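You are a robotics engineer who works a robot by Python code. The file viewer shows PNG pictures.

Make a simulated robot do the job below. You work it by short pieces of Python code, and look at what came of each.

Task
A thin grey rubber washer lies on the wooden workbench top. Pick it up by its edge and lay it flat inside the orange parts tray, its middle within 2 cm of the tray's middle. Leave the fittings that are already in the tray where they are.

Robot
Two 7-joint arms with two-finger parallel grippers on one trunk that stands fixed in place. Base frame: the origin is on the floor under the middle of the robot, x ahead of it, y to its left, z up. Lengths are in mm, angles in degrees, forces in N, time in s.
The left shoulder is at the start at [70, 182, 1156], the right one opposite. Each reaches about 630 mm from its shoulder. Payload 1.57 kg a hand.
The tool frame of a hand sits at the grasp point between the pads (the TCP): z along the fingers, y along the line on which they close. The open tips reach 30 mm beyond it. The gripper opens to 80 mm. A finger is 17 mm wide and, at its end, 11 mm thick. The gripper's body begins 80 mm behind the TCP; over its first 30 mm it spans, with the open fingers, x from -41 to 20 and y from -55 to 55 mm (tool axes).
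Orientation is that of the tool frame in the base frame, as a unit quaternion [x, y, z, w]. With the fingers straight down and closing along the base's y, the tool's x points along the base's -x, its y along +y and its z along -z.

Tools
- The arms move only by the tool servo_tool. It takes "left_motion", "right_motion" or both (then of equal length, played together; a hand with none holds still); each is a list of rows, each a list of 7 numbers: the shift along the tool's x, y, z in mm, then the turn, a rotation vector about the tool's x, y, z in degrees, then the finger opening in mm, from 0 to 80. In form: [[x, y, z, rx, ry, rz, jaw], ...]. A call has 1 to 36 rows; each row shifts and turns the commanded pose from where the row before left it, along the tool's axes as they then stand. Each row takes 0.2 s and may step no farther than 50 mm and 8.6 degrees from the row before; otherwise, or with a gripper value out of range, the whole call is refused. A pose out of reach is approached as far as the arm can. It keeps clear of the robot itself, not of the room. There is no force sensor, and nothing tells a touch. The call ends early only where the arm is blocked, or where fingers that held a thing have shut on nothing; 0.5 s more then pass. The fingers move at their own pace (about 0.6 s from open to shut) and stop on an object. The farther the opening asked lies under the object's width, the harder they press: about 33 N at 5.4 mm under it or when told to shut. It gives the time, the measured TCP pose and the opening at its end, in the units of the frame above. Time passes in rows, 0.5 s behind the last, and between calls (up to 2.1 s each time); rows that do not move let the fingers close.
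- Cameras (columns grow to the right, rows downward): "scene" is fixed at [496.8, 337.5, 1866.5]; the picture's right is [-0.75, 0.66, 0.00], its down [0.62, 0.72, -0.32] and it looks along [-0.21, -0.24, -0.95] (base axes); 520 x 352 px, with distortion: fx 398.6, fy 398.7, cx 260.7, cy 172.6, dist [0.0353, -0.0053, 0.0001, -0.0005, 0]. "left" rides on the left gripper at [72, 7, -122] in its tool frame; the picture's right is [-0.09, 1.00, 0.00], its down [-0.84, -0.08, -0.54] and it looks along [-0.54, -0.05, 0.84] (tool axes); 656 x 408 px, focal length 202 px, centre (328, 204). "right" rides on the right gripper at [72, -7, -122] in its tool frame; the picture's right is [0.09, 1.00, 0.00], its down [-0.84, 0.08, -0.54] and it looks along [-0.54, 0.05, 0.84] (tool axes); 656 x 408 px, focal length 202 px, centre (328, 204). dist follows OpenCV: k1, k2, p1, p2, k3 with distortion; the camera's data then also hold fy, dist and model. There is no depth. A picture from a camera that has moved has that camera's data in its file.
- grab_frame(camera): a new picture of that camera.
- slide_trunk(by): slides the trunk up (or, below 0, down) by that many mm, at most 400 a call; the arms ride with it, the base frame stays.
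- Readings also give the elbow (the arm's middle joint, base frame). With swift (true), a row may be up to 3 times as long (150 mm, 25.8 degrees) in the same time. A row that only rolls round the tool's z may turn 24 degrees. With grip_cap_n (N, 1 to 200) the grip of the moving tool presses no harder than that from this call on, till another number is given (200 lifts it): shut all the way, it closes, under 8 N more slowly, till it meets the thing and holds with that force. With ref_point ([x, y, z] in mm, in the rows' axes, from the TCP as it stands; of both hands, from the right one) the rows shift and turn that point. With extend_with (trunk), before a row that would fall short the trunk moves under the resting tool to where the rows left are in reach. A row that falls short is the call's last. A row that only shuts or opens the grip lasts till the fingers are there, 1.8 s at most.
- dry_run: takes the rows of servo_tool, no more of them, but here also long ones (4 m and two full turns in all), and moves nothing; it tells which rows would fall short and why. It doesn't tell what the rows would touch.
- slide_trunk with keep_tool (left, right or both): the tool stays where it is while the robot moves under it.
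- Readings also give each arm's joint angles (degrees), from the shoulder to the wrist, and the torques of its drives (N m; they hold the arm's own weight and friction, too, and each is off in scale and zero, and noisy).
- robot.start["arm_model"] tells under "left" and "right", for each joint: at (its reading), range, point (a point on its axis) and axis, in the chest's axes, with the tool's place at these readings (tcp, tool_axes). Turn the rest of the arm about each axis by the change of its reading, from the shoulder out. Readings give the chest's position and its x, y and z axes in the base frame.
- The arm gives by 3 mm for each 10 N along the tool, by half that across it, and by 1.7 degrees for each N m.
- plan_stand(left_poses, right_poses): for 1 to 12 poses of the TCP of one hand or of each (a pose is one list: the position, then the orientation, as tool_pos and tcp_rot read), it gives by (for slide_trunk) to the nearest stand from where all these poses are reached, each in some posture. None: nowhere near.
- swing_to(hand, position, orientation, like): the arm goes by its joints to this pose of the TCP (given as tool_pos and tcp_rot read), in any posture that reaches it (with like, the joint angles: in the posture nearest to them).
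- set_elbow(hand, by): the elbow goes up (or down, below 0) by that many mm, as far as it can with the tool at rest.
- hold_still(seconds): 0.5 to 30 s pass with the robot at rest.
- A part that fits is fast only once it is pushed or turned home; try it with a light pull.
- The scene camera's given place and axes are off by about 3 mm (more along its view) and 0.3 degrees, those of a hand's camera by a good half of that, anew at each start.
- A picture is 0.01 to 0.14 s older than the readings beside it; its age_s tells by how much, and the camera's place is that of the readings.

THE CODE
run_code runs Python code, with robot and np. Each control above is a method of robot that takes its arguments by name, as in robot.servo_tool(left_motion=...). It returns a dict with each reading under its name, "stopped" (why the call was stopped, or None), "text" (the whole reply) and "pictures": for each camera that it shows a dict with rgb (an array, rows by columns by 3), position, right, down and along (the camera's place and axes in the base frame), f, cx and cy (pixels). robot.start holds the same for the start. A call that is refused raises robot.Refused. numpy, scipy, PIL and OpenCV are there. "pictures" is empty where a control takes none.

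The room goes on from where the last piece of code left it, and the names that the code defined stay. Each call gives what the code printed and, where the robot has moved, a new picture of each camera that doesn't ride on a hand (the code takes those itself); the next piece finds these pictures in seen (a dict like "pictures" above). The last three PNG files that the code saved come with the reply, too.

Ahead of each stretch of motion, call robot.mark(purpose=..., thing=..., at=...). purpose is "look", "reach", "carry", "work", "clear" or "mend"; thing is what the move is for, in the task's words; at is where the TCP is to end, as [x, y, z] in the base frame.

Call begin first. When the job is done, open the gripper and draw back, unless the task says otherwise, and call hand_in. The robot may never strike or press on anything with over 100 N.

Request:
begin()

```text
The code runs in /workdir/runs/start0.
time_s: 0.0
left_tool_pos: [155.8, 165.5, 1206.7]
left_tcp_rot: [0.001, 1.0, 0.0, -0.001]
left_opening: 80.1
left_joint angles: [6.6, 135.1, 58.9, 111.1, -16.4, 111.2, -118.4]
left_joint torques: [1.04, 1.23, 0.9, -1.9, 0.03, 0.02, 0.02]
left_elbow: [64.0, 322.5, 1324.1]
right_tool_pos: [345.8, -252.3, 1153.9]
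right_tcp_rot: [0.001, 1.0, 0.001, 0.0]
right_opening: 79.9
right_joint angles: [138.9, 48.1, -108.6, 79.1, -61.6, 114.2, -148.1]
right_joint torques: [5.14, -2.0, 2.32, -1.15, 0.0, 0.05, 0.01]
right_elbow: [183.2, -333.4, 1273.2]
trunk travel left (down, up): [-793.0, 147.0]
chest position: [1.8, -1.6, 1154.8]
chest axes: [[1.0, 0.0, -0.0014], [0.0, 1.0, 0.0002], [0.0014, -0.0002, 1.0]]
at 0 s; pictures: scene
```

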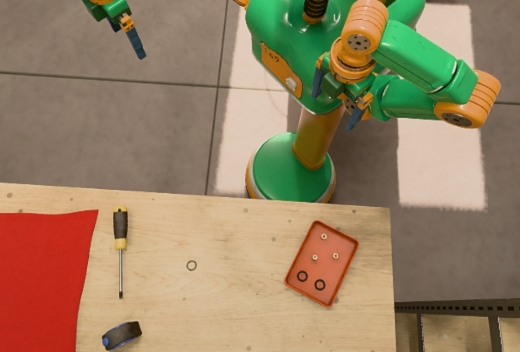

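```python
from PIL import Image
import cv2, json
print({k:v for k,v in robot.start.items() if k not in('pictures','text')})
P={}
for c in ['scene','left','right']:
    r=robot.grab_frame(camera=c)
    P[c]=r['pictures'][c]
    print(c,{k:v for k,v in P[c].items() if k!='rgb'})
Image.fromarray(P['scene']['rgb']).resize((1560,1056),Image.BICUBIC).save('s.png')
Image.fromarray(P['left']['rgb']).resize((1312,816),Image.BICUBIC).save('l.png')
Image.fromarray(P['right']['rgb']).resize((1312,816),Image.BICUBIC).save('r.png')
```

```text
{'stopped': None, 'time_s': 0.0, 'left_tool_pos': [155.8, 165.5, 1206.7], 'left_tcp_rot': [0.001, 1.0, 0.0, -0.001], 'left_opening': 80.1, 'left_joint angles': [6.6, 135.1, 58.9, 111.1, -16.4, 111.2, -118.4], 'left_joint torques': [1.04, 1.23, 0.9, -1.9, 0.03, 0.02, 0.02], 'left_elbow': [64.0, 322.5, 1324.1], 'right_tool_pos': [345.8, -252.3, 1153.9], 'right_tcp_rot': [0.001, 1.0, 0.001, 0.0], 'right_opening': 79.9, 'right_joint angles': [138.9, 48.1, -108.6, 79.1, -61.6, 114.2, -148.1], 'right_joint torques': [5.14, -2.0, 2.32, -1.15, 0.0, 0.05, 0.01], 'right_elbow': [183.2, -333.4, 1273.2], 'trunk travel left (down, up)': [-793.0, 147.0], 'chest position': [1.8, -1.6, 1154.8], 'chest axes': [[1.0, 0.0, -0.0014], [0.0, 1.0, 0.0002], [0.0014, -0.0002, 1.0]], 'arm_model': {'left': {'at': [6.61, 135.11, 58.87, 111.15, -16.45, 111.16, -118.39], 'range': [[-66.0, 170.0], [-23.0, 147.0], [-147.0, 147.0], [2.0, 144.0], [-164.0, 164.0], [-115.0, 115.0], [-172.0, 172.0]], 'point': [[68.4, 130.1, -0.1], [68.4, 182.3, -0.1], [62.9, 228.6, 45.9], [60.2, 322.9, 168.3], [90.7, 279.9, 211.7], [151.4, 167.4, 261.3], [151.5, 167.4, 206.3]], 'axis': [[0.0, -1.0, 0.0002], [0.9932, 0.0, 0.1166], [0.0826, -0.7059, -0.7035], [0.8927, 0.3662, -0.2626], [-0.443, 0.8201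, -0.3622], [0.8796, 0.4757, 0.0014], [-0.0018, 0.0005, 1.0]], 'slides': [False, False, False, False, False, False, False], 'tcp': [151.8, 167.3, 51.3], 'tool_axes': [[-1.0, -0.0002, -0.0018], [-0.0002, 1.0, -0.0005], [0.0018, -0.0005, -1.0]]}, 'right': {'at': [138.85, 48.15, -108.59, 79.13, -61.63, 114.21, -148.09], 'range': [[-66.0, 170.0], [-23.0, 147.0], [-147.0, 147.0], [2.0, 144.0], [-164.0, 164.0], [-115.0, 115.0], [-172.0, 172.0]], 'point': [[68.4, -129.5, -0.1], [68.4, -181.7, -0.1], [97.1, -230.5, 32.9], [179.8, -330.2, 117.1], [236.4, -318.3, 153.4], [342.6, -252.4, 209.8], [342.7, -252.3, 154.8]], 'axis': [[0.0, -1.0, 0.0002], [0.754, -0.0002, -0.6569], [0.4383, -0.7448, 0.5032], [-0.5587, 0.2129, 0.8016], [0.7742, 0.4806, 0.4119], [-0.5273, 0.8497, -0.0004], [0.002, 0.0007, -1.0]], 'slides': [False, False, False, False, False, False, False], 'tcp': [343.0, -252.2, -0.2], 'tool_axes': [[-1.0, 0.0016, -0.002], [0.0016, 1.0, 0.0007], [0.002, 0.0007, -1.0]]}}}
scene {'position': array([ 496.8,  337.5, 1866.5]), 'right': array([-0.7537,  0.6573,  0.    ]), 'down': array([ 0.6238,  0.7152, -0.3152]), 'along': array([-0.2072, -0.2376, -0.949 ]), 'f': 398.6, 'cx': 260.7, 'cy': 172.6, 'fy': 398.7, 'dist': array([ 0.0353, -0.0053,  0.0001, -0.0005,  0.    ]), 'model': 'radial', 'age_s': 0.021}
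left {'position': array([  83.7,  173.6, 1329.8]), 'right': array([ 9.200e-02,  9.958e-01, -5.000e-04]), 'down': array([ 0.8378, -0.0771,  0.5406]), 'along': array([ 0.5382, -0.0502, -0.8413]), 'f': 201.9, 'cx': 328.0, 'cy': 204.0, 'age_s': 0.035}
right {'position': array([ 274.8, -259.8, 1275.4]), 'right': array([-8.96e-02,  9.96e-01, -1.00e-04]), 'down': array([0.8372, 0.0753, 0.5418]), 'along': array([ 0.5395,  0.0485, -0.8406]), 'f': 201.9, 'cx': 328.0, 'cy': 204.0, 'age_s': 0.036}
at 0 s; pictures: s.png, l.png, r.png
```

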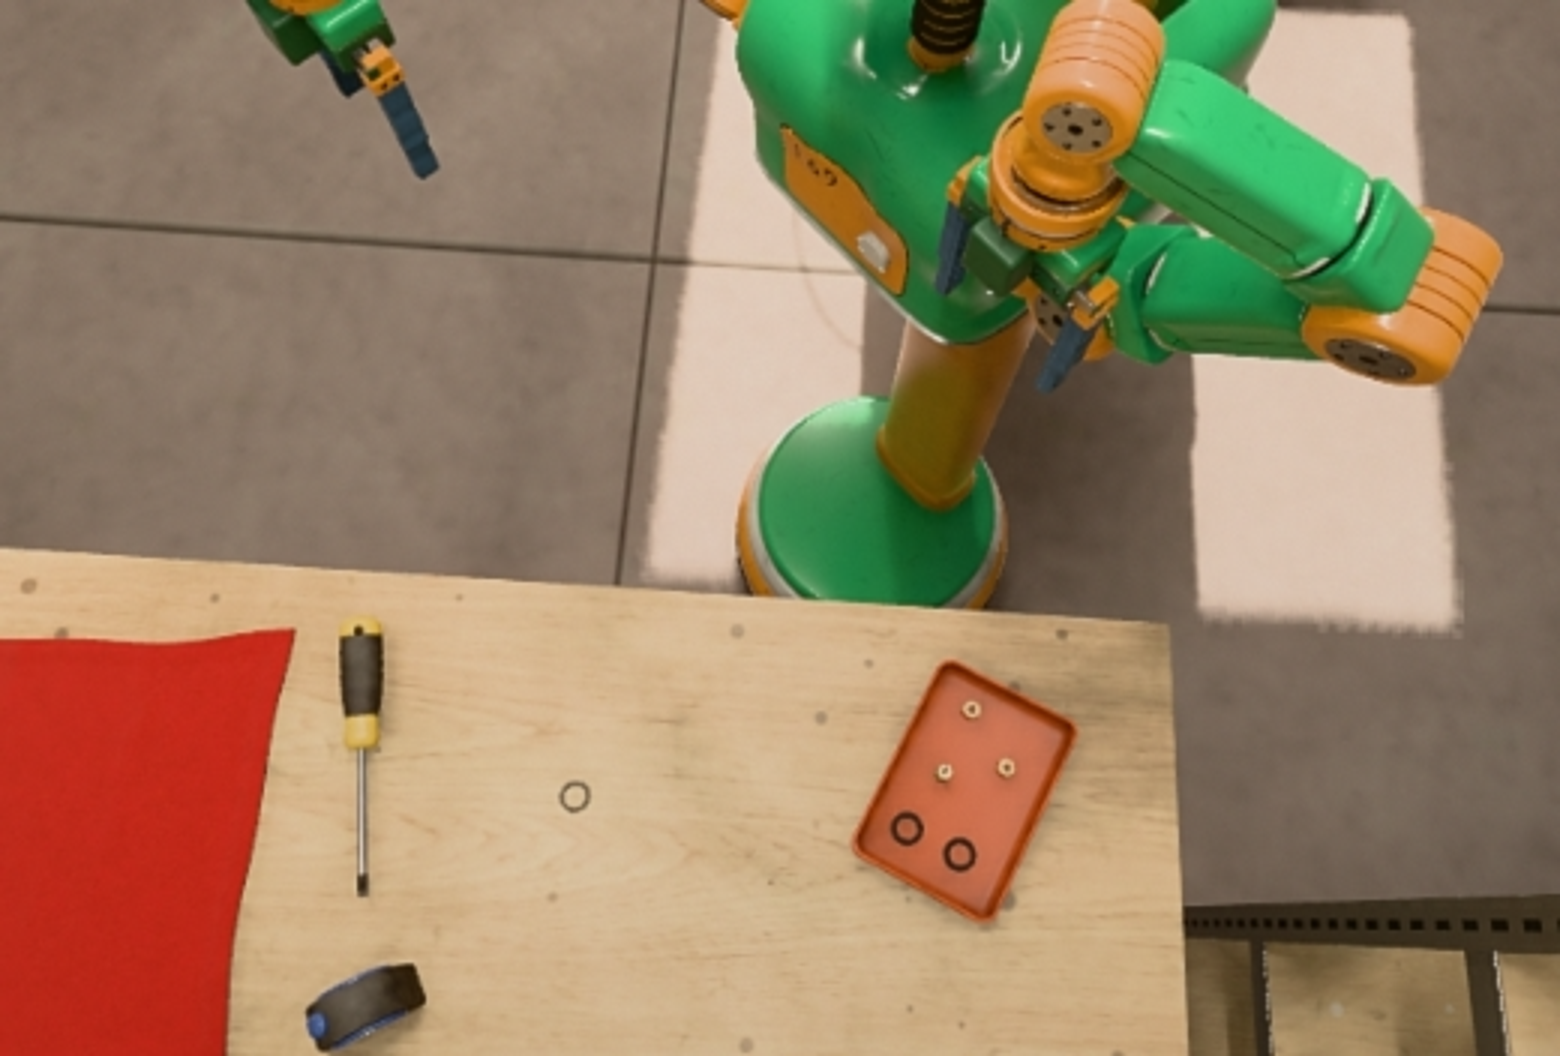

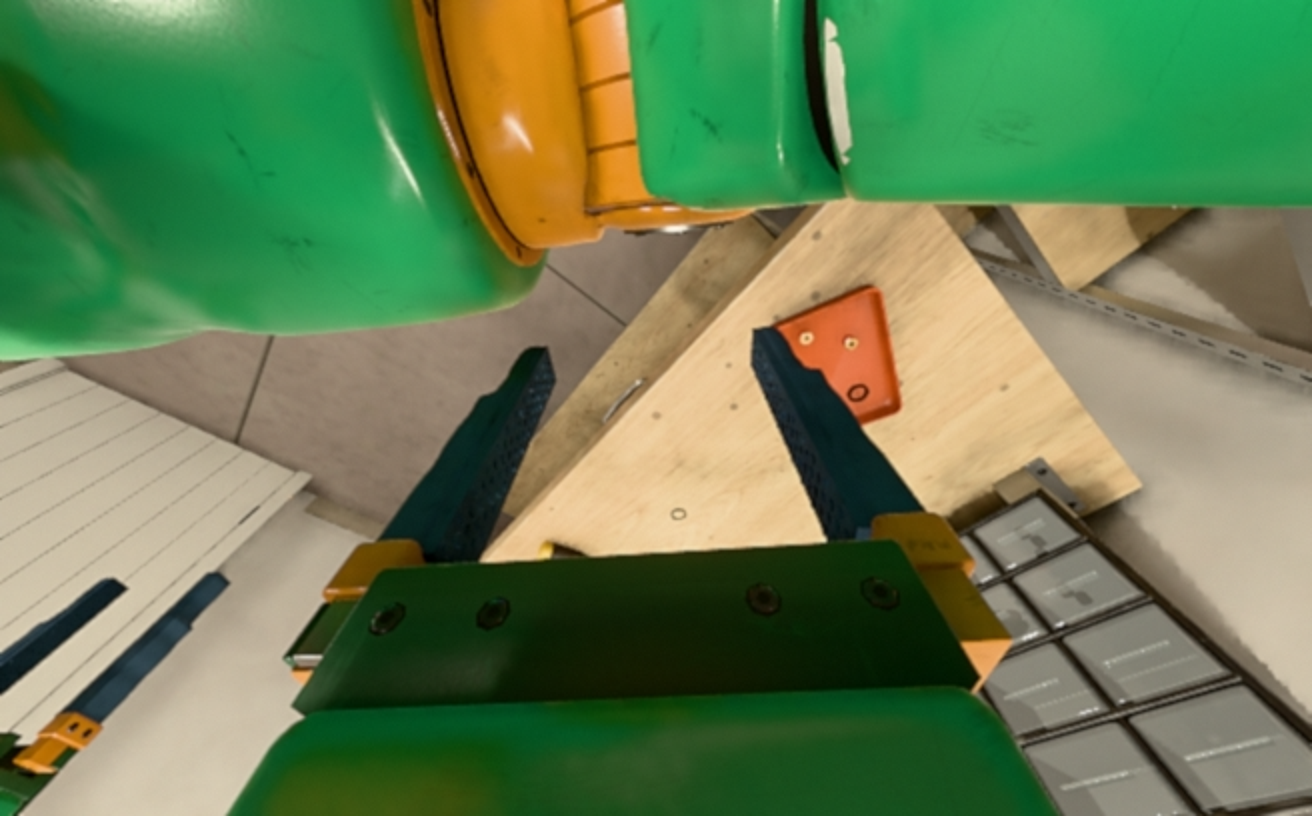

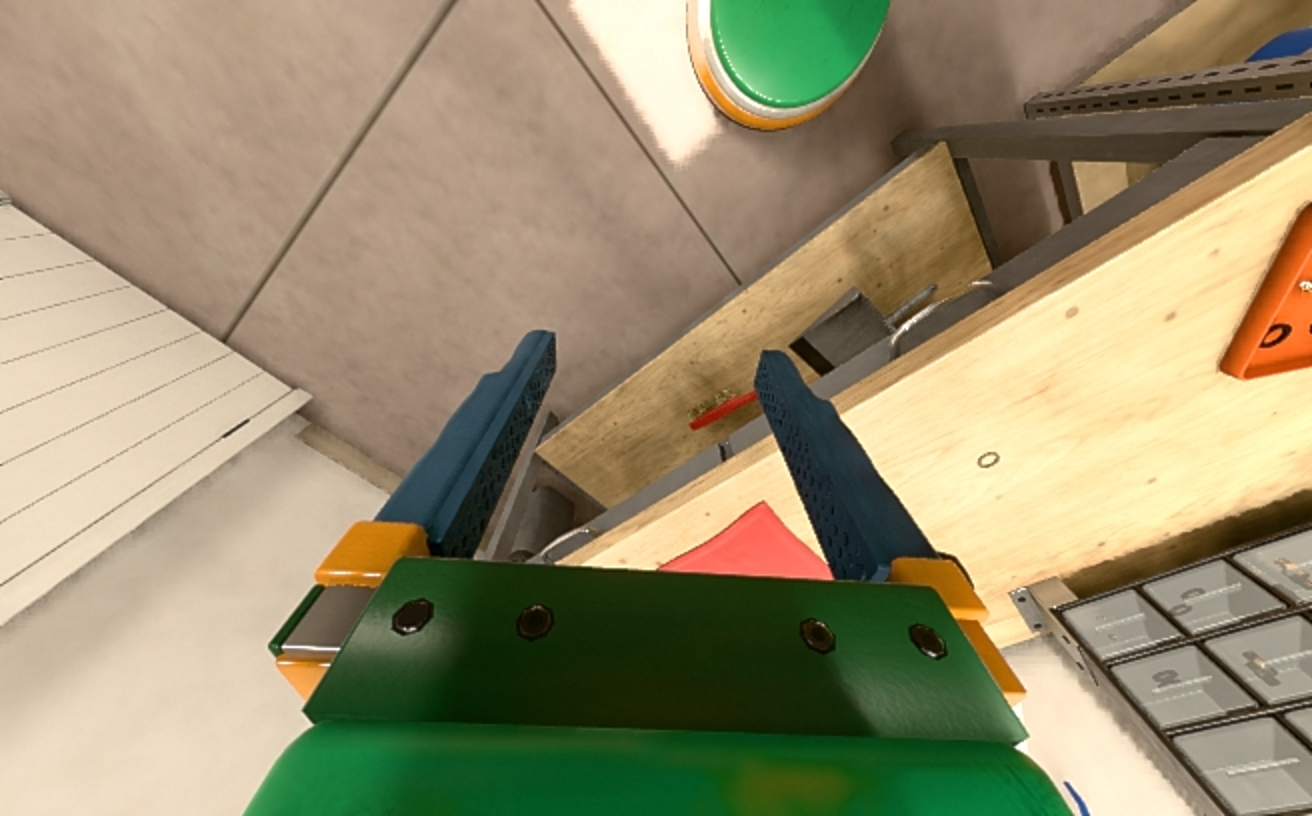

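```python
from scipy.spatial.transform import Rotation as R
def ray(p,u,v):
    K=np.array([[p['f'],0,p['cx']],[0,p.get('fy',p['f']),p['cy']],[0,0,1]])
    d=p.get('dist',None)
    if d is not None:
        x,y=cv2.undistortPoints(np.array([[[u,v]]],float),K,np.array(d))[0,0]
    else: x,y=(u-p['cx'])/p['f'],(v-p['cy'])/p['f']
    w=np.array(p['right'])*x+np.array(p['down'])*y+np.array(p['along'])
    return np.array(p['position'],float),w/np.linalg.norm(w)
def proj(p,X):
    X=np.atleast_2d(np.array(X,float))-p['position']
    c=np.stack([X@p['right'],X@p['down'],X@p['along']],1)
    K=np.array([[p['f'],0,p['cx']],[0,p.get('fy',p['f']),p['cy']],[0,0,1]])
    return cv2.projectPoints(c,np.zeros(3),np.zeros(3),K,np.array(p.get('dist',np.zeros(5)),float))[0][:,0]
def tri(rs):
    A=sum(np.eye(3)-np.outer(d,d) for o,d in rs); b=sum((np.eye(3)-np.outer(d,d))@o for o,d in rs)
    X=np.linalg.solve(A,b)
    return X.round(1),[round(float(np.linalg.norm(np.cross(X-o,d))),1) for o,d in rs]
def onz(p,u,v,z):
    o,d=ray(p,u,v); return o+d*(z-o[2])/d[2]
def crop(p,u,v,h,s=10):
    u=int(u);v=int(v)
    return Image.fromarray(p['rgb']).crop((u-h,v-h,u+h,v+h)).resize((2*h*s,2*h*s),Image.BICUBIC)
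def S(u,v): return ray(P['scene'],(u+.5)/3-.5,(v+.5)/3-.5)
def L(u,v): return ray(P['left'],(u+.5)/2-.5,(v+.5)/2-.5)
def Rr(u,v): return ray(P['right'],(u+.5)/2-.5,(v+.5)/2-.5)
print('washer',tri([S(575,796),L(679,513),Rr(988,460)]))
print('knot1',tri([S(737,631),L(656,415),Rr(1072,312)]))
print('knot2',tri([S(821,718),L(734,406),Rr(1171,316)]))
print('nut1',tri([S(971,710),L(807,338)]))
print('nut2',tri([S(1006,768),L(851,343)]))
print('oring',tri([S(959,854),L(858,393)]))
print('oring2',tri([S(906,828),Rr(1276,336)]))
im=Image.new('RGB',(1200,400))
im.paste(crop(P['scene'],191,265,20),(0,0));im.paste(crop(P['left'],339,256,20),(400,0));im.paste(crop(P['right'],494,230,20),(800,0));im.save('a.png')
crop(P['scene'],321,263,55,9).save('b.png')
```

```text
washer (array([556.3, 164.2, 897.9]), [5.6, 3.1, 4.0])
knot1 (array([373.2, 146.1, 898.3]), [5.8, 3.0, 4.0])
knot2 (array([368.6, 245.4, 897.5]), [5.6, 2.7, 3.7])
nut1 (array([278. , 321.3, 906.9]), [3.8, 3.8])
nut2 (array([288.8, 371.9, 906.4]), [3.4, 3.4])
oring (array([361.1, 395.1, 898.9]), [3.5, 3.5])
oring2 (array([377.5, 351.7, 907.3]), [4.2, 4.2])
at 0 s; pictures: a.png, b.png
```

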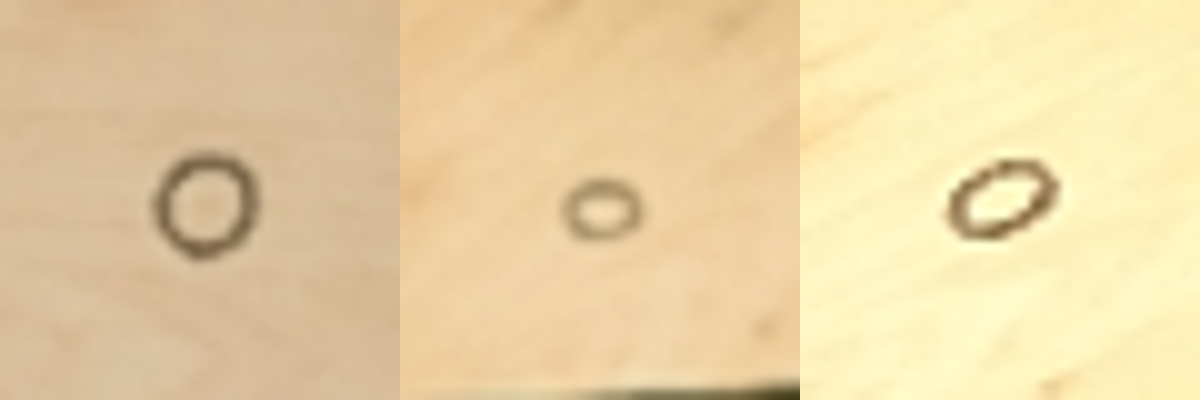

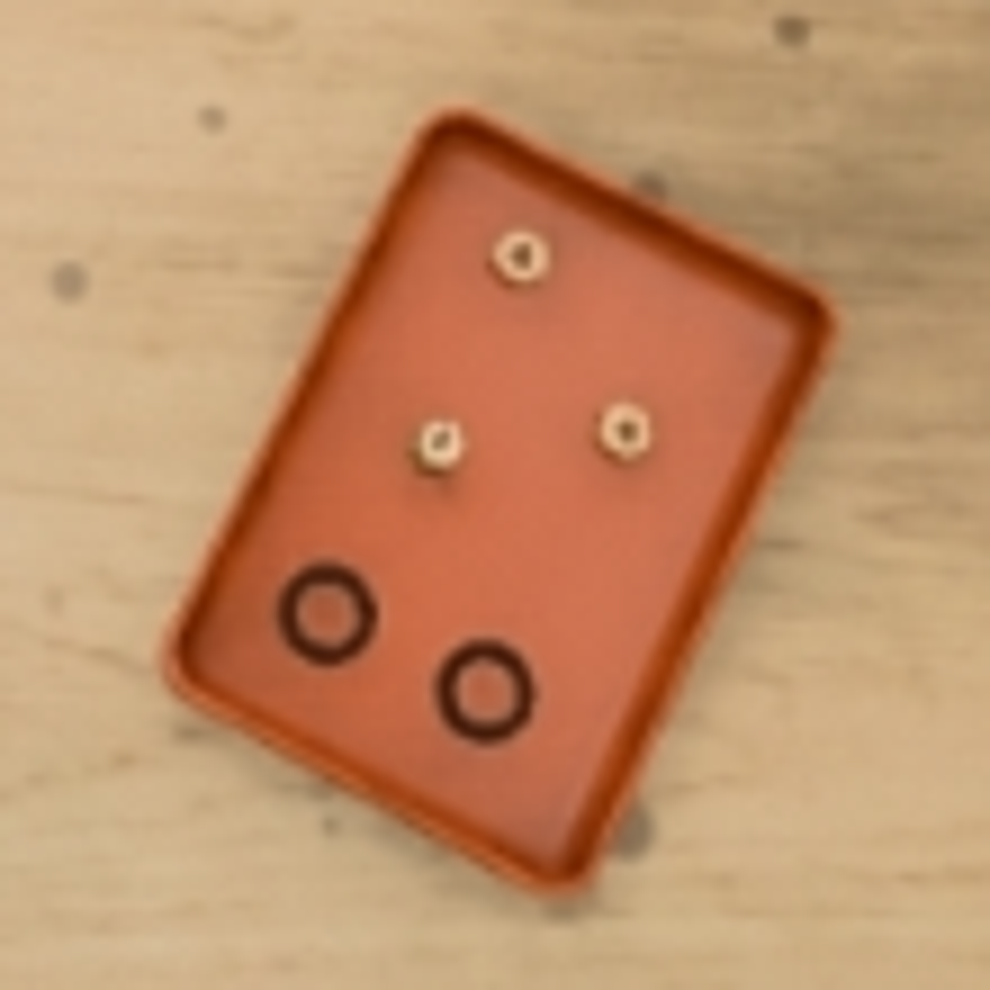

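```python
def B(u,v,z): return onz(P['scene'],266+(u+.5)/9-.5,208+(v+.5)/9-.5,z).round(1)
print('corners',[B(*c,918) for c in [(440,92),(850,305),(572,910),(150,675)]])
for n,c in dict(n1=(521,256),n2=(626,431),n3=(440,443),o1=(327,614),o2=(485,692)).items(): print(n,B(*c,905))
print('washer scene',onz(P['scene'],171+20.7-.5,245+20.6-.5,900), onz(P['scene'],171+15.3-.5,245+20.6-.5,900),onz(P['scene'],171+26.1-.5,245+20.6-.5,900))
print('washer left',onz(P['left'],319+20.3-.5,236+21.0-.5,900),'right',onz(P['right'],474+20.2-.5,210+19.9-.5,900))
print('cab', tri([L(1041,467),Rr(1021,597)]))
am=robot.start['arm_model']['left']
def fk(q):
    pts=np.array(am['point'],float); ax=np.array(am['axis'],float); t=np.array(am['tcp'],float); A=np.array(am['tool_axes'],float)
    for i in range(7):
        Q=R.from_rotvec(ax[i]/np.linalg.norm(ax[i])*np.radians(q[i]-am['at'][i])); o=pts[i].copy()
        pts[i+1:]=Q.apply(pts[i+1:]-o)+o if i<6 else pts[i+1:]
        if i<6: ax[i+1:]=Q.apply(ax[i+1:])
        t=Q.apply(t-o)+o; A=Q.apply(A)
    return pts,t,A
for e in [2,10,15,20,25,30,40]:
    q=list(am['at']);q[3]=e; p,t,A=fk(q); print(e,np.linalg.norm(p[5]-p[1]))
R0=R.from_quat([0,1,0,0])
def ori(tilt,yaw=0): return R.from_euler('z',yaw,degrees=True)*R.from_euler('y',-tilt,degrees=True)*R0
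def rows_to(p0,r0,p1,r1,j0,j1,n):
    out=[];p0=np.array(p0,float);p1=np.array(p1,float);rv=(r0.inv()*r1).as_rotvec()
    pp,rp=p0,r0
    for i in range(1,n+1):
        s=i/n;p=p0+(p1-p0)*s;r=r0*R.from_rotvec(rv*s)
        out.append([*rp.inv().apply(p-pp),*np.degrees((rp.inv()*r).as_rotvec()),j0+(j1-j0)*s]);pp,rp=p,r
    return [[float(x) for x in o] for o in out]
st=robot.start
for t in [0,10,15,18,20,22,25,28]:
    r=ori(t); p=np.array([556,164,899])-r.apply([7,0,30])
    d=robot.dry_run(left_motion=rows_to(st['left_tool_pos'],R.from_quat(st['left_tcp_rot']),p,r,80,45,14))
    print(t,p.round(1),d['text'][:500])
im=Image.new('RGB',(1440,720))
im.paste(crop(P['left'],262,195,30,12),(0,0));im.paste(crop(P['left'],395,185,30,12),(720,0));im.save('a.png')
im=Image.new('RGB',(1440,720))
im.paste(crop(P['right'],262,185,30,12),(0,0));im.paste(crop(P['right'],395,195,30,12),(720,0));im.save('b.png')
im=Image.new('RGB',(1440,720))
im.paste(crop(P['left'],75,315,45,8),(0,0));im.paste(crop(P['scene'],128,36,30,12),(720,0));im.save('c.png')
```

```text
corners [array([267.4, 271.9, 918. ]), array([225.4, 383.7, 918. ]), array([385.3, 443.1, 918. ]), array([427. , 332.5, 918. ])]
n1 [278.7 317.5 905. ]
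n2 [289.9 368.8 905. ]
n3 [329. 339. 905.]
o1 [381.2 351.3 905. ]
o2 [363.7 392.1 905. ]
washer scene [561.15090524 161.18876565 900.        ] [570.72840025 152.78470858 900.        ] [551.56708813 169.59487513 900.        ]
washer left [550.43493145 163.18481539 900.        ] right [552.41292931 165.59006868 900.        ]
cab (array([601.1, 450.3, 951.8]), [218.0, 218.0])
2 420.71799300810204
10 422.30244312396815
15 422.24965043479864
20 421.3943379469917
25 419.7381414722761
30 417.28422871665174
40 410.00354767199445
0 [563. 164. 929.] left hand would fall short: row 10, 11, 12, 13, 14 (row 10: joint 1, 2 at its end (1 is at the shoulder); short by 34.0 mm and 0.0 degrees; no clear posture reaches the last pose from here; it does with the tool turned by [0.0, -30.0, 0.0] degrees about the base axes; with extend_with the robot looks for a place from which the rows are in reach)
10 [557.7 164.  929.8] left hand would fall short: row 11, 12, 13, 14 (row 11: joint 1, 2 at its end (1 is at the shoulder); short by 33.0 mm and 1.0 degrees; no clear posture reaches the last pose from here; it does with the tool turned by [0.0, -30.0, 0.0] degrees about the base axes; with extend_with the robot looks for a place from which the rows are in reach)
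15 [555.  164.  929.8] left hand would fall short: row 11, 12, 13, 14 (row 11: joint 1, 2 at its end (1 is at the shoulder); short by 13.0 mm and 0.0 degrees; no clear posture reaches the last pose from here; it does with the tool turned by [0.0, -15.0, 0.0] degrees about the base axes; with extend_with the robot looks for a place from which the rows are in reach)
18 [553.4 164.  929.7] left hand would fall short: row 12, 13, 14 (row 12: joint 1, 2 at its end (1 is at the shoulder); short by 36.0 mm and 1.0 degrees; another posture of the arm reaches the last pose; with extend_with the robot looks for a place from which the rows are in reach)
20 [552.3 164.  929.6] left hand would fall short: row 12, 13, 14 (row 12: joint 1, 2 at its end (1 is at the shoulder); short by 28.0 mm and 1.0 degrees; another posture of the arm reaches the last pose; with extend_with the robot looks for a place from which the rows are in reach)
22 [551.3 164.  929.4] left hand would fall short: row 12, 13, 14 (row 12: joint 1, 2 at its end (1 is at the shoulder); short by 21.0 mm and 1.0 degrees; another posture of the arm reaches the last pose; with extend_with the robot looks for a place from which the rows are in reach)
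25 [549.7 164.  929.1] left hand would fall short: row 12, 13, 14 (row 12: joint 1, 2 at its end (1 is at the shoulder); short by 10.0 mm and 0.0 degrees; another posture of the arm reaches the last pose; with extend_with the robot looks for a place from which the rows are in reach)
28 [548.1 164.  928.8] left hand would fall short: row 13, 14 (row 13: joint 1, 2 at its end (1 is at the shoulder); short by 34.0 mm and 2.0 degrees; another posture of the arm reaches the last pose; with extend_with the robot looks for a place from which the rows are in reach)
at 0 s; pictures: scene, a.png, b.png, c.png
```

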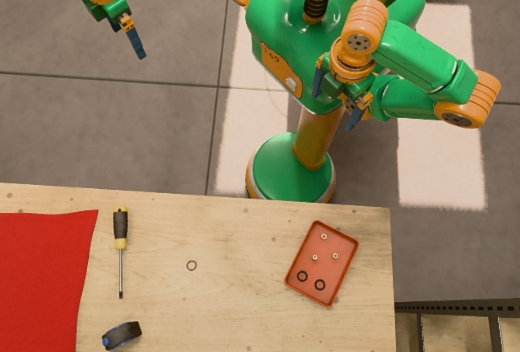

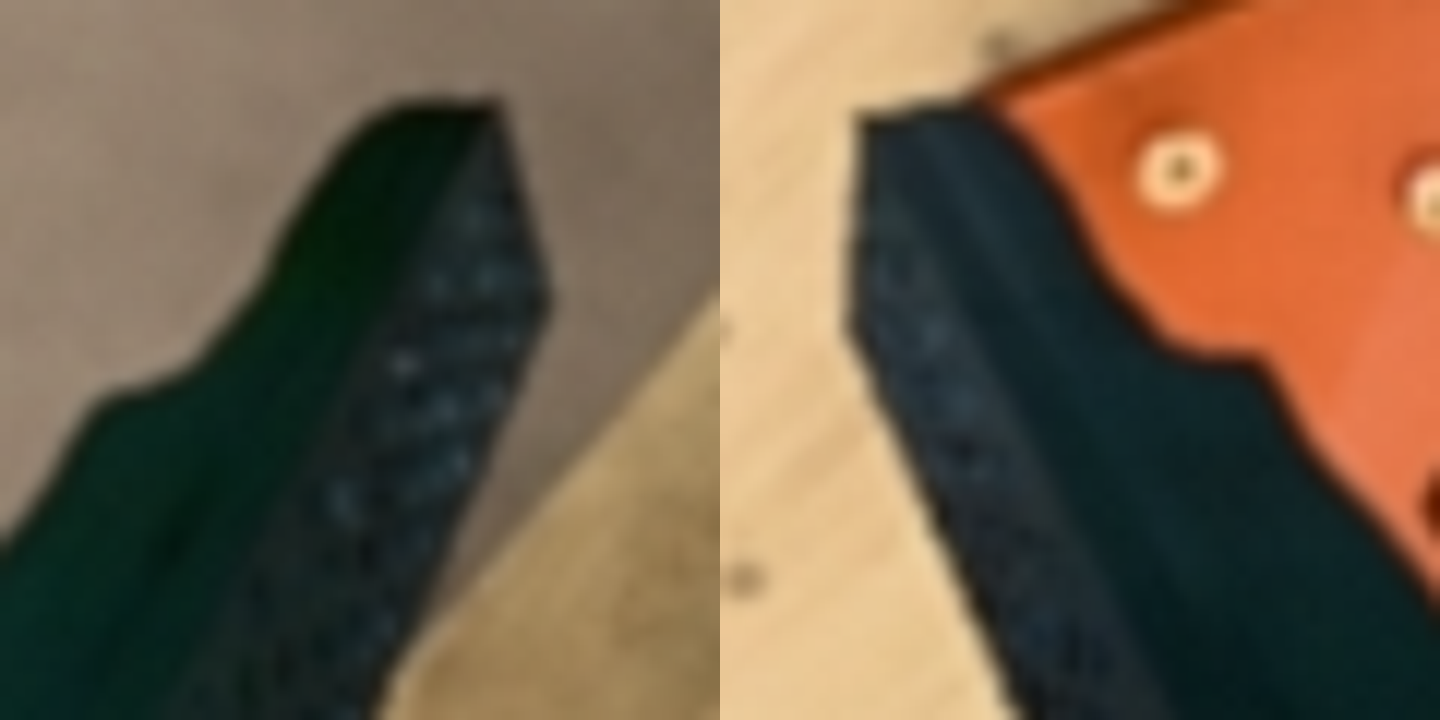

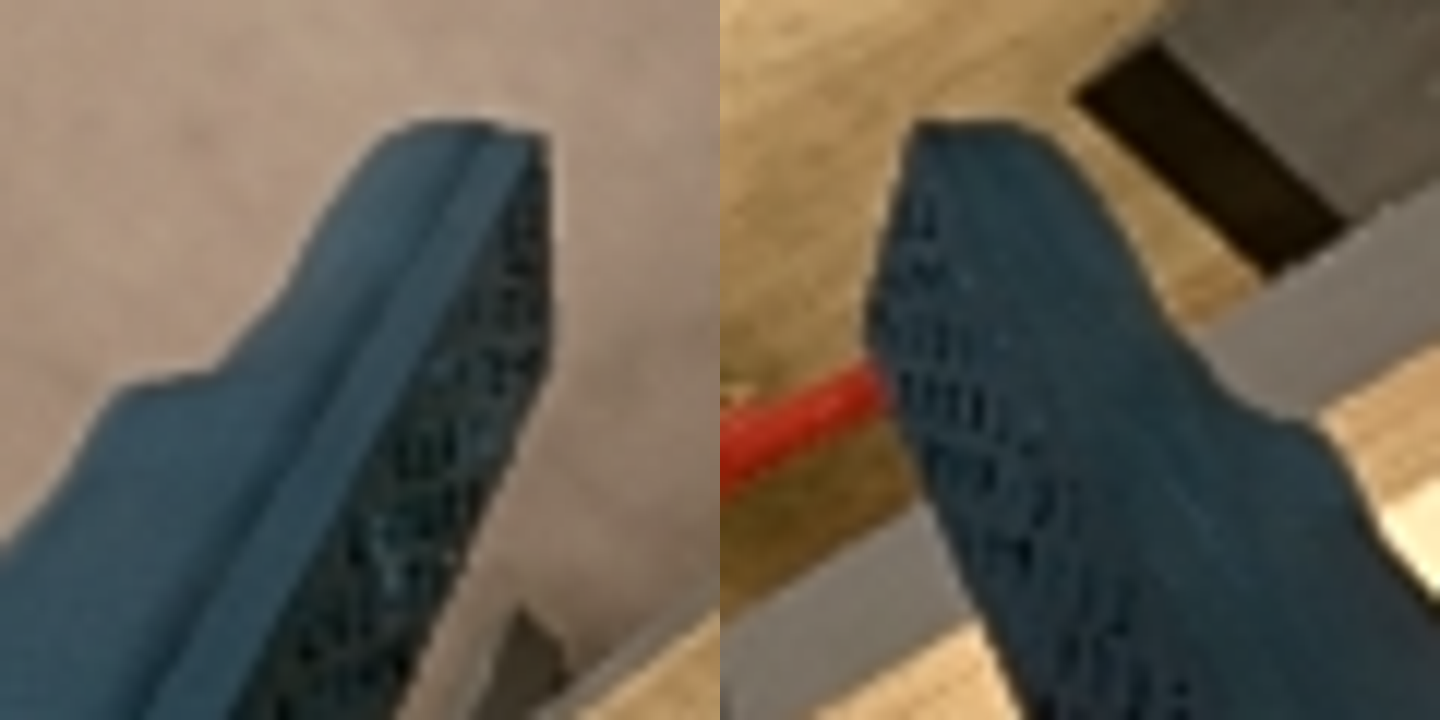

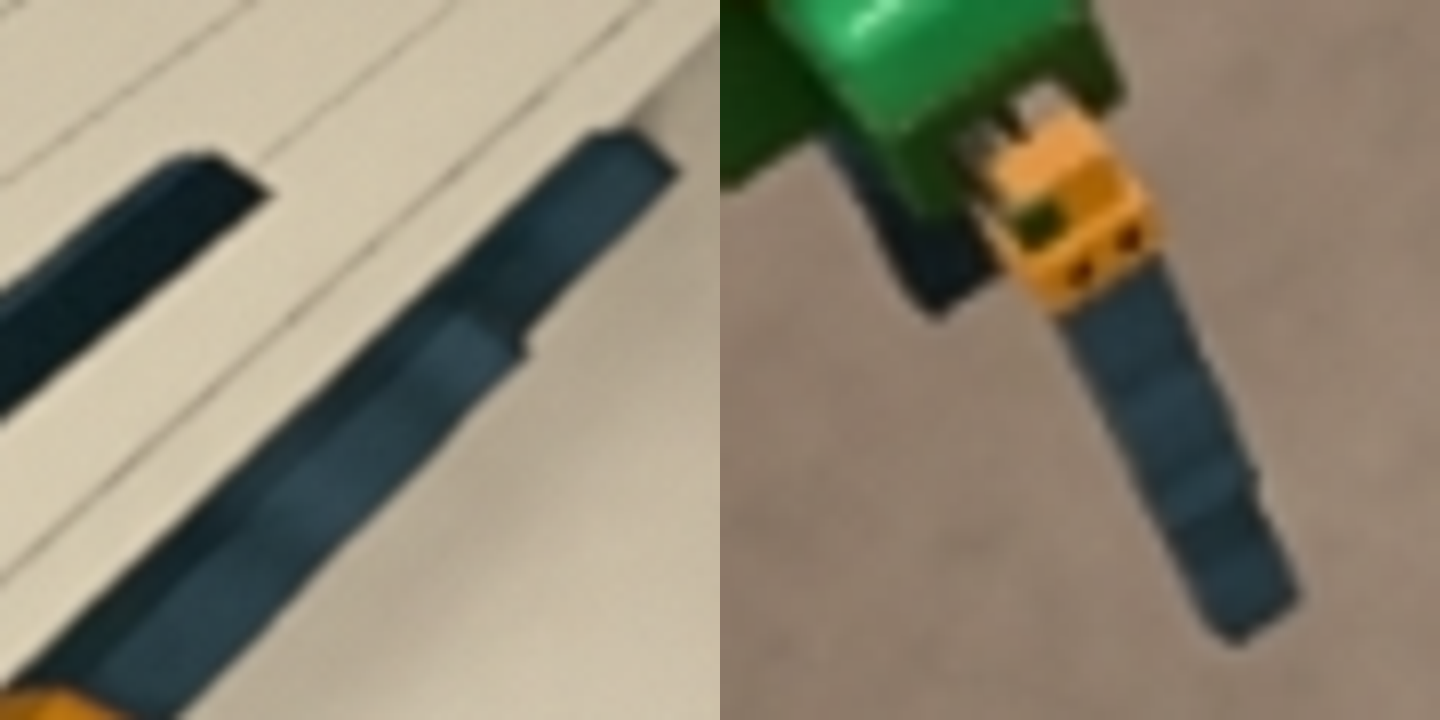

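```python
from scipy.optimize import least_squares
rng=np.array(am['range']); chest=np.array(st['chest position'])
def ik(p,r,q0,w=0.01):
    def f(q):
        pts,t,A=fk(q)
        return np.r_[t+chest-p,200*(A-r.as_matrix().T).ravel(),w*(q-q0)]
    s=least_squares(f,np.clip(q0,rng[:,0]+1,rng[:,1]-1),bounds=(rng[:,0],rng[:,1]),max_nfev=60)
    return s.x,np.linalg.norm(s.fun[:12])
rs=np.random.RandomState(0)
for yaw,sg in [(0,1),(180,-1)]:
    r=ori(21)*R.from_euler('z',yaw,degrees=True); p=np.array([553,164,899])-r.apply([8*sg,0,30])
    print('yaw',yaw)
    for q3 in [-140,-100,-60,-20,20,60,100,140]:
      for q5 in [-90,90]:
        q,e=ik(p,r,np.array([90,0,q3,30,q5,60,-60.]))
        if e<1: print(q.round(0),round(e,2),(fk(q)[0][3]+chest).round(0))
# cabinet foot, bench corners
for n,(c,u,v) in dict(footL=('left',1030,475),corner=('left',1141,485),footR=('right',1040,640),baseR1=('right',1075,590),baseR2=('right',1310,490)).items():
    print(n,onz(P[c],u/2,v/2,899).round(0))
for n,(u,v) in dict(bc=(1168,625),e=(0,548),side=(1187,1050),sd=(361,620),sd2=(361,895),tape=(370,1000)).items(): print(n,onz(P['scene'],u/3,v/3,899).round(0))
```

```text
yaw 0
[  96.   17. -118.   45.  -76.   57. -152.] 0.01 [ 285.  224. 1166.]
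[ 100.   14. -132.   45.  117.  -52.   25.] 0.03 [ 286.  217. 1178.]
[  91.   19. -103.   45.  -90.   63. -152.] 0.01 [ 284.  229. 1152.]
[ 100.   14. -131.   45.  117.  -52.   26.] 0.01 [ 286.  217. 1177.]
[  85.   19.  -86.   45. -105.   69. -152.] 0.0 [ 283.  231. 1136.]
[  78.   18.  -69.   45. -119.   75. -155.] 0.0 [ 282.  227. 1119.]
[  73.   15.  -52.   45. -133.   80. -159.] 0.0 [ 280.  219. 1105.]
[  94.  -22.  114.   45. -101.  -58.  -23.] 0.03 [ 280.  118. 1162.]
yaw 180
[  99.   14. -130.   45.  -65.   53.   26.] 0.01 [ 286.  218. 1176.]
[ 104.   10. -147.   45.  -46.   47.   21.] 0.02 [ 286.  205. 1188.]
[  90.   19. -102.   45.  -91.   63.   28.] 0.01 [ 284.  229. 1152.]
[ 104.   10. -147.   45.  -46.   47.   21.] 0.02 [ 286.  205. 1188.]
[  80.   18.  -73.   45. -116.   74.   26.] 0.01 [ 282.  228. 1123.]
[ 104.   10. -147.   45.  -46.   47.   21.] 0.02 [ 286.  205. 1188.]
[  72.   14.  -50.   45. -135.   81.   20.] 0.01 [ 280.  218. 1103.]
[ 70. -17.  42.  45. 139.  82. -14.] 0.0 [ 276.  131. 1098.]
[  68.   10.  -33.   45. -150.   85.   15.] 0.01 [ 279.  205. 1091.]
[  67.    7.  -25.   45. -158.   86.   12.] 0.07 [ 278.  198. 1087.]
[ 80. -23.  74.  45. 112.  72. -21.] 0.01 [ 278.  115. 1125.]
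[  66.    5.  -18.   45. -164.   87.    9.] 0.01 [ 278.  191. 1084.]
[ 92. -23. 106.  45.  86.  61. -23.] 0.01 [ 280.  115. 1155.]
[ 96. -21. 120.  45.  74.  56. -22.] 0.0 [ 281.  120. 1167.]
footL [520. 666. 899.]
corner [555. 833. 899.]
footR [940. 479. 899.]
baseR1 [795. 444. 899.]
baseR2 [566. 604. 899.]
bc [107. 375. 899.]
e [ 794. -313.  899.]
side [332. 602. 899.]
sd [606. -66. 899.]
sd2 [729. 113. 899.]
tape [766. 179. 899.]
at 0 s; pictures: none, as the robot has not moved
```

```python
np.set_printoptions(suppress=True,linewidth=160)
for flip,sg in [(0,1),(180,-1)]:
    F=R.from_euler('z',flip,degrees=True)
    r=ori(19,-2)*F; pg=np.array([553,164,899])-r.apply([8*sg,0,30]); pp=pg+[-10,0,80]
    q0=np.array([96,17,-115,45,-76,57,-152+flip])
    q1,e=ik(pp,r,q0); print('flip',flip,'pre',pp.round(1),q1.round(0),e)
    qg,e=ik(pg,r,q1); print('grasp',qg.round(0),e)
    for s in np.linspace(0,1,11):
        q=np.array(am['at'])*(1-s)+q1*s; pts,t,A=fk(q)
        print('  ',(t+chest).round(0),A[2].round(2),'el',(pts[3]+chest).round(0),'wr',(pts[5]+chest).round(0))
    q=qg
    for s in np.linspace(0,1,6):
        r=ori(19,-2+54*s)*F; p=np.array([553,164,899])*(1-s)+np.array([323,370,902])*s-r.apply([8*sg,0,30])+[0,0,50*np.sin(np.pi*s)]
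        q,e=ik(p,r,q); print(' carry',q.round(0),round(e,2),(fk(q)[0][3]+chest).round(0))
```

```text
flip 0 pre [ 540.8  164.1 1010. ] [ 106.   18. -114.   44.  -73.   71. -158.] 0.0009851949599257168
grasp [  93.   14. -115.   36.  -75.   61. -160.] 0.0019066708599688217
   [ 154.  166. 1206.] [ 0. -0. -1.] el [  62.  321. 1323.] wr [ 153.  166. 1416.]
   [ 193.  190. 1224.] [ 0.13 -0.32 -0.94] el [  48.  355. 1286.] wr [ 165.  258. 1421.]
   [ 234.  227. 1229.] [ 0.26 -0.56 -0.79] el [  49.  380. 1243.] wr [ 180.  345. 1394.]
   [ 278.  260. 1211.] [ 0.33 -0.71 -0.62] el [  64.  395. 1200.] wr [ 209.  410. 1342.]
   [ 327.  272. 1175.] [ 0.34 -0.8  -0.5 ] el [  94.  399. 1163.] wr [ 255.  440. 1279.]
   [ 376.  256. 1128.] [ 0.31 -0.84 -0.45] el [ 133.  390. 1137.] wr [ 311.  433. 1223.]
   [ 417.  218. 1080.] [ 0.23 -0.84 -0.49] el [ 176.  371. 1126.] wr [ 369.  394. 1183.]
   [ 447.  174. 1035.] [ 0.15 -0.78 -0.61] el [ 216.  343. 1130.] wr [ 416.  337. 1164.]
   [470. 144. 999.] [ 0.1  -0.62 -0.78] el [ 249.  307. 1147.] wr [ 449.  274. 1163.]
   [500. 142. 984.] [ 0.16 -0.35 -0.92] el [ 271.  268. 1173.] wr [ 467.  216. 1178.]
   [ 541.  164. 1010.] [ 0.33 -0.01 -0.95] el [ 279.  227. 1205.] wr [ 472.  166. 1209.]
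 carry [  93.   14. -115.   36.  -75.   61. -160.] 0.0 [ 287.  213. 1159.]
 carry [ 107.   33. -121.   71.  -83.   62. -134.] 0.0 [ 259.  282. 1202.]
 carry [ 117.   46. -125.   91.  -88.   66. -118.] 0.0 [ 224.  324. 1219.]
 carry [ 123.   59. -128.  104.  -94.   72. -106.] 0.0 [ 185.  358. 1214.]
 carry [ 126.   73. -131.  114. -102.   77.  -98.] 0.0 [ 143.  385. 1190.]
 carry [ 126.   89. -132.  120. -112.   82.  -94.] 0.0 [  97.  399. 1155.]
flip 180 pre [ 540.8  164.1 1010. ] [ 106.   18. -114.   44.  -73.   71.   22.] 0.0009913979847901249
grasp [  93.   14. -115.   36.  -75.   61.   20.] 0.0019132296579021564
   [ 154.  166. 1206.] [ 0. -0. -1.] el [  62.  321. 1323.] wr [ 153.  166. 1416.]
   [ 193.  190. 1224.] [ 0.13 -0.32 -0.94] el [  48.  355. 1286.] wr [ 165.  258. 1421.]
   [ 234.  227. 1229.] [ 0.26 -0.56 -0.79] el [  49.  380. 1243.] wr [ 180.  345. 1394.]
   [ 278.  260. 1211.] [ 0.33 -0.71 -0.62] el [  64.  395. 1200.] wr [ 209.  410. 1342.]
   [ 327.  272. 1175.] [ 0.34 -0.8  -0.5 ] el [  94.  399. 1163.] wr [ 255.  440. 1279.]
   [ 376.  256. 1128.] [ 0.31 -0.84 -0.45] el [ 133.  390. 1137.] wr [ 311.  433. 1223.]
   [ 417.  218. 1080.] [ 0.23 -0.84 -0.49] el [ 176.  371. 1126.] wr [ 369.  394. 1183.]
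   [ 447.  174. 1035.] [ 0.15 -0.78 -0.61] el [ 216.  343. 1130.] wr [ 416.  337. 1164.]
   [470. 144. 999.] [ 0.1  -0.62 -0.78] el [ 249.  307. 1147.] wr [ 449.  274. 1163.]
   [500. 142. 984.] [ 0.16 -0.35 -0.92] el [ 271.  268. 1173.] wr [ 467.  215. 1178.]
   [ 541.  164. 1010.] [ 0.33 -0.01 -0.95] el [ 279.  227. 1205.] wr [ 473.  166. 1209.]
 carry [  93.   14. -115.   36.  -75.   61.   20.] 0.0 [ 287.  213. 1159.]
 carry [ 107.   33. -121.   71.  -83.   62.   46.] 0.0 [ 259.  282. 1202.]
 carry [ 117.   46. -125.   90.  -88.   66.   62.] 0.0 [ 224.  324. 1219.]
 carry [ 123.   59. -128.  104.  -94.   72.   74.] 0.0 [ 185.  358. 1214.]
 carry [ 126.   73. -131.  114. -102.   77.   82.] 0.0 [ 143.  385. 1190.]
 carry [ 126.   89. -132.  120. -112.   82.   86.] 0.0 [  97.  399. 1155.]
at 0 s; pictures: none, as the robot has not moved
```

```python
rg=ori(19,4); pg=np.array([552,164,899])-rg.apply([8,0,30]); pp=pg+[-5,0,80]
q1,e=ik(pp,rg,np.array([104,18,-110,44,-76,71,-152.])); print(q1,e)
robot.mark(purpose='reach',thing='grey rubber washer',at=pg.round(1).tolist())
res=robot.swing_to(hand='left',position=pp.tolist(),orientation=rg.as_quat().tolist(),like=q1.tolist())
print(pp,rg.as_quat()); print(res['text'])
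shots=[]
def shot(name='l.png'):
    g=robot.grab_frame(camera='left'); p=g['pictures']['left']; shots.append((p,g))
    Image.fromarray(p['rgb']).resize((1312,816),Image.BICUBIC).save(name); return p,g
p1,g1=shot(); print(g1['text'])
```

```text
[ 104.16376256   14.76667848 -110.92136834   39.50386843  -76.73953938   73.06250877 -152.51089248] 0.0010479917485747394
[ 544.80247012  163.84633374 1009.9701025 ] [-0.03442087  0.98568478  0.00576008  0.16494706]
time_s: 4.1
left_tool_pos: [547.0, 163.9, 1009.1]
left_tcp_rot: [-0.033, 0.986, 0.007, 0.164]
left_opening: 80.1
left_joint angles: [103.5, 15.1, -108.5, 40.1, -79.1, 73.7, -152.0]
left_joint torques: [8.66, 0.28, 2.11, -0.63, -0.21, -0.21, 0.05]
left_elbow: [282.3, 218.4, 1199.7]
right_tool_pos: [346.2, -252.7, 1153.7]
right_tcp_rot: [0.001, 1.0, 0.001, -0.001]
right_opening: 79.9
right_joint angles: [139.1, 48.5, -108.5, 79.7, -61.5, 114.3, -147.8]
right_joint torques: [5.3, -1.59, 2.27, -1.01, 0.0, 0.06, 0.03]
right_elbow: [183.0, -333.4, 1270.9]
trunk travel left (down, up): [-793.0, 147.0]
chest position: [3.1, -2.3, 1156.0]
chest axes: [[1.0, 0.0, -0.0033], [0.0, 1.0, 0.0005], [0.0033, -0.0005, 1.0]]
taken
at 4 s; pictures: scene, l.png
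```

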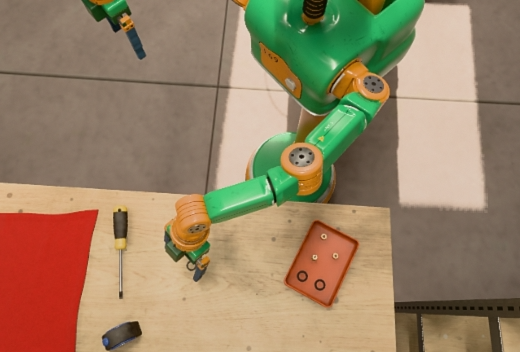

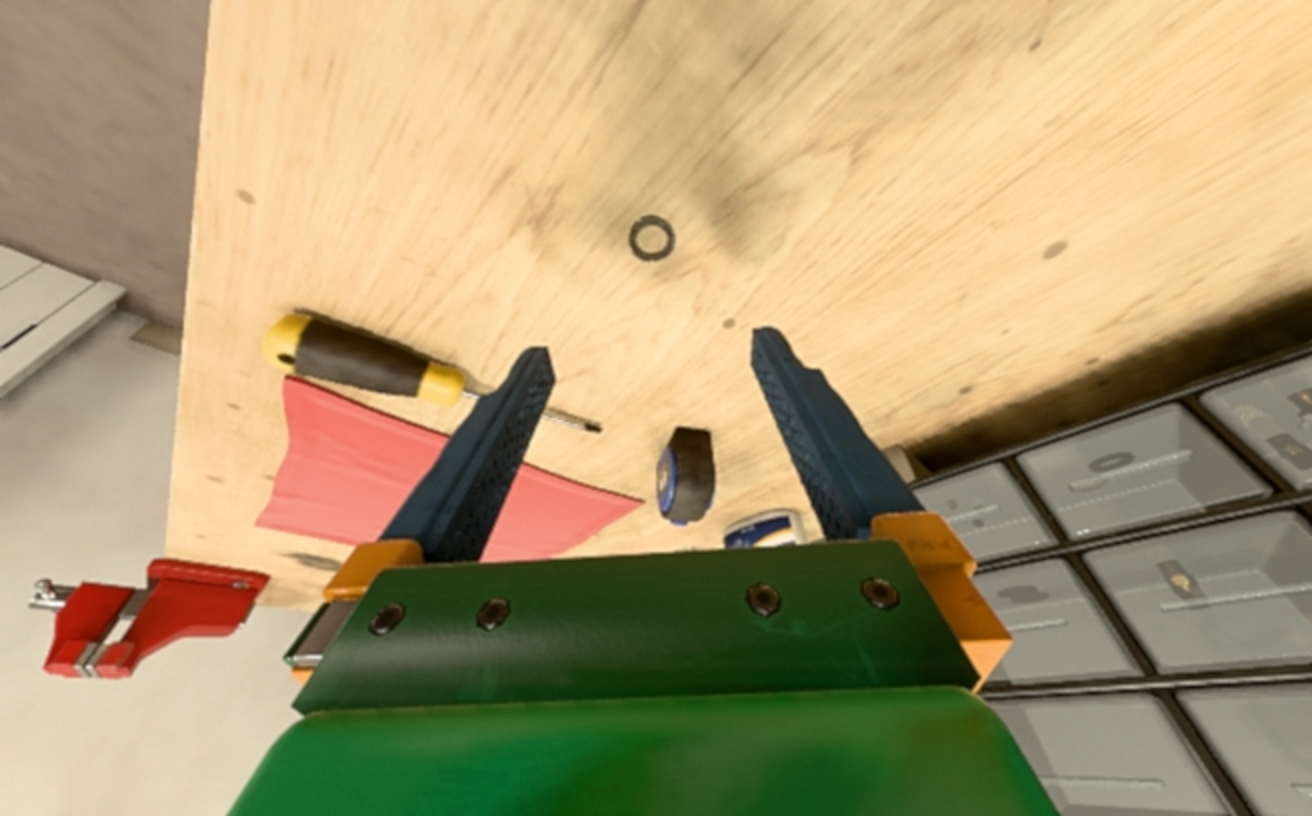

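```python
print(g1.keys()); print({k:v for k,v in p1.items() if k!='rgb'})
from scipy.ndimage import map_coordinates, gaussian_filter
def ringfit(p,c0,z,show=False):
    g=p['rgb'].astype(float)[...,0]
    uv=proj(p,[c0[0],c0[1],z])[0]
    h=int(np.abs(proj(p,[c0[0],c0[1]+20,z])[0]-uv).max())+3
    U,V=np.meshgrid(np.arange(int(uv[0])-h,int(uv[0])+h+1),np.arange(int(uv[1])-h,int(uv[1])+h+1))
    X=np.array([onz(p,u,v,z) for u,v in zip(U.ravel(),V.ravel())]); I=g[V.ravel(),U.ravel()]
    m=np.hypot(X[:,0]-c0[0],X[:,1]-c0[1])<17; X=X[m];I=I[m]
    from scipy.special import erf
    def f(a):
        d=np.hypot(X[:,0]-a[0],X[:,1]-a[1]); k=.5*(erf((d-a[2])/a[4])-erf((d-a[3])/a[4]))
        return (a[5]+a[7]*(X[:,0]-a[0])+a[8]*(X[:,1]-a[1]))*(1-k)+a[6]*k-I
    s=least_squares(f,[c0[0],c0[1],9,12.5,2,220,80,0,0]); return s.x.round(2)
c=onz(p1,325.7,118.5,899); print(c)
a1=ringfit(p1,c,899); a0=ringfit(P['left'],[551.5,163.2],899); print(a1,a0)
def rr(p,a,z=899): return ray(p,*proj(p,[a[0],a[1],z])[0])
print(tri([rr(p1,a1),rr(P['left'],a0)]))
Rm=R.from_quat(res['left_tcp_rot']); pm=np.array(res['left_tool_pos'])
print('cam in tool',Rm.inv().apply(p1['position']-pm))
for x in (8.5,-8.5):
    for y in (-40,40): print(x,y,proj(p1,pm+Rm.apply([x,y,30])))
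print('seen', 232+500/12-.5,165+98/12-.5, '|',365+138/12-.5,155+115/12-.5,'|',232+553/12-.5,165+303/12-.5,'|',365+124/12-.5,155+325/12-.5)
im=Image.new('RGB',(1440,720))
im.paste(crop(p1,272,182,15,24),(0,0));im.paste(crop(p1,380,173,15,24),(720,0));im.save('a.png')
crop(p1,326,119,20,18).save('b.png')
```

```text
dict_keys(['stopped', 'text', 'taken', 'pictures'])
{'position': array([ 439.4,  163. , 1102.2]), 'right': array([0.0206, 0.9993, 0.0308]), 'down': array([ 0.6199, -0.0369,  0.7839]), 'along': array([ 0.7844,  0.0029, -0.6202]), 'f': 201.9, 'cx': 328.0, 'cy': 204.0, 'age_s': 0.02}
[550.68406098 164.52370941 899.        ]
[551.65 164.22   7.95  12.45   1.21 216.27  91.19   0.49   0.8 ] [    552.44     163.23       9.91       9.91       4.03     243.81 -632088.86       0.48       0.1 ]
(array([550.7, 163.7, 900.7]), [0.5, 0.5])
cam in tool [  71.49013827    6.62698239 -122.84715395]
8.5 -40 [[278.63623369 171.35839529]]
8.5 40 [[377.45222671 162.85380733]]
-8.5 -40 [[283.05733416 189.58421786]]
-8.5 40 [[376.64214558 181.98366853]]
seen 273.1666666666667 172.66666666666666 | 376.0 164.08333333333334 | 277.5833333333333 189.75 | 374.8333333333333 181.58333333333334
at 4 s; pictures: a.png, b.png
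```

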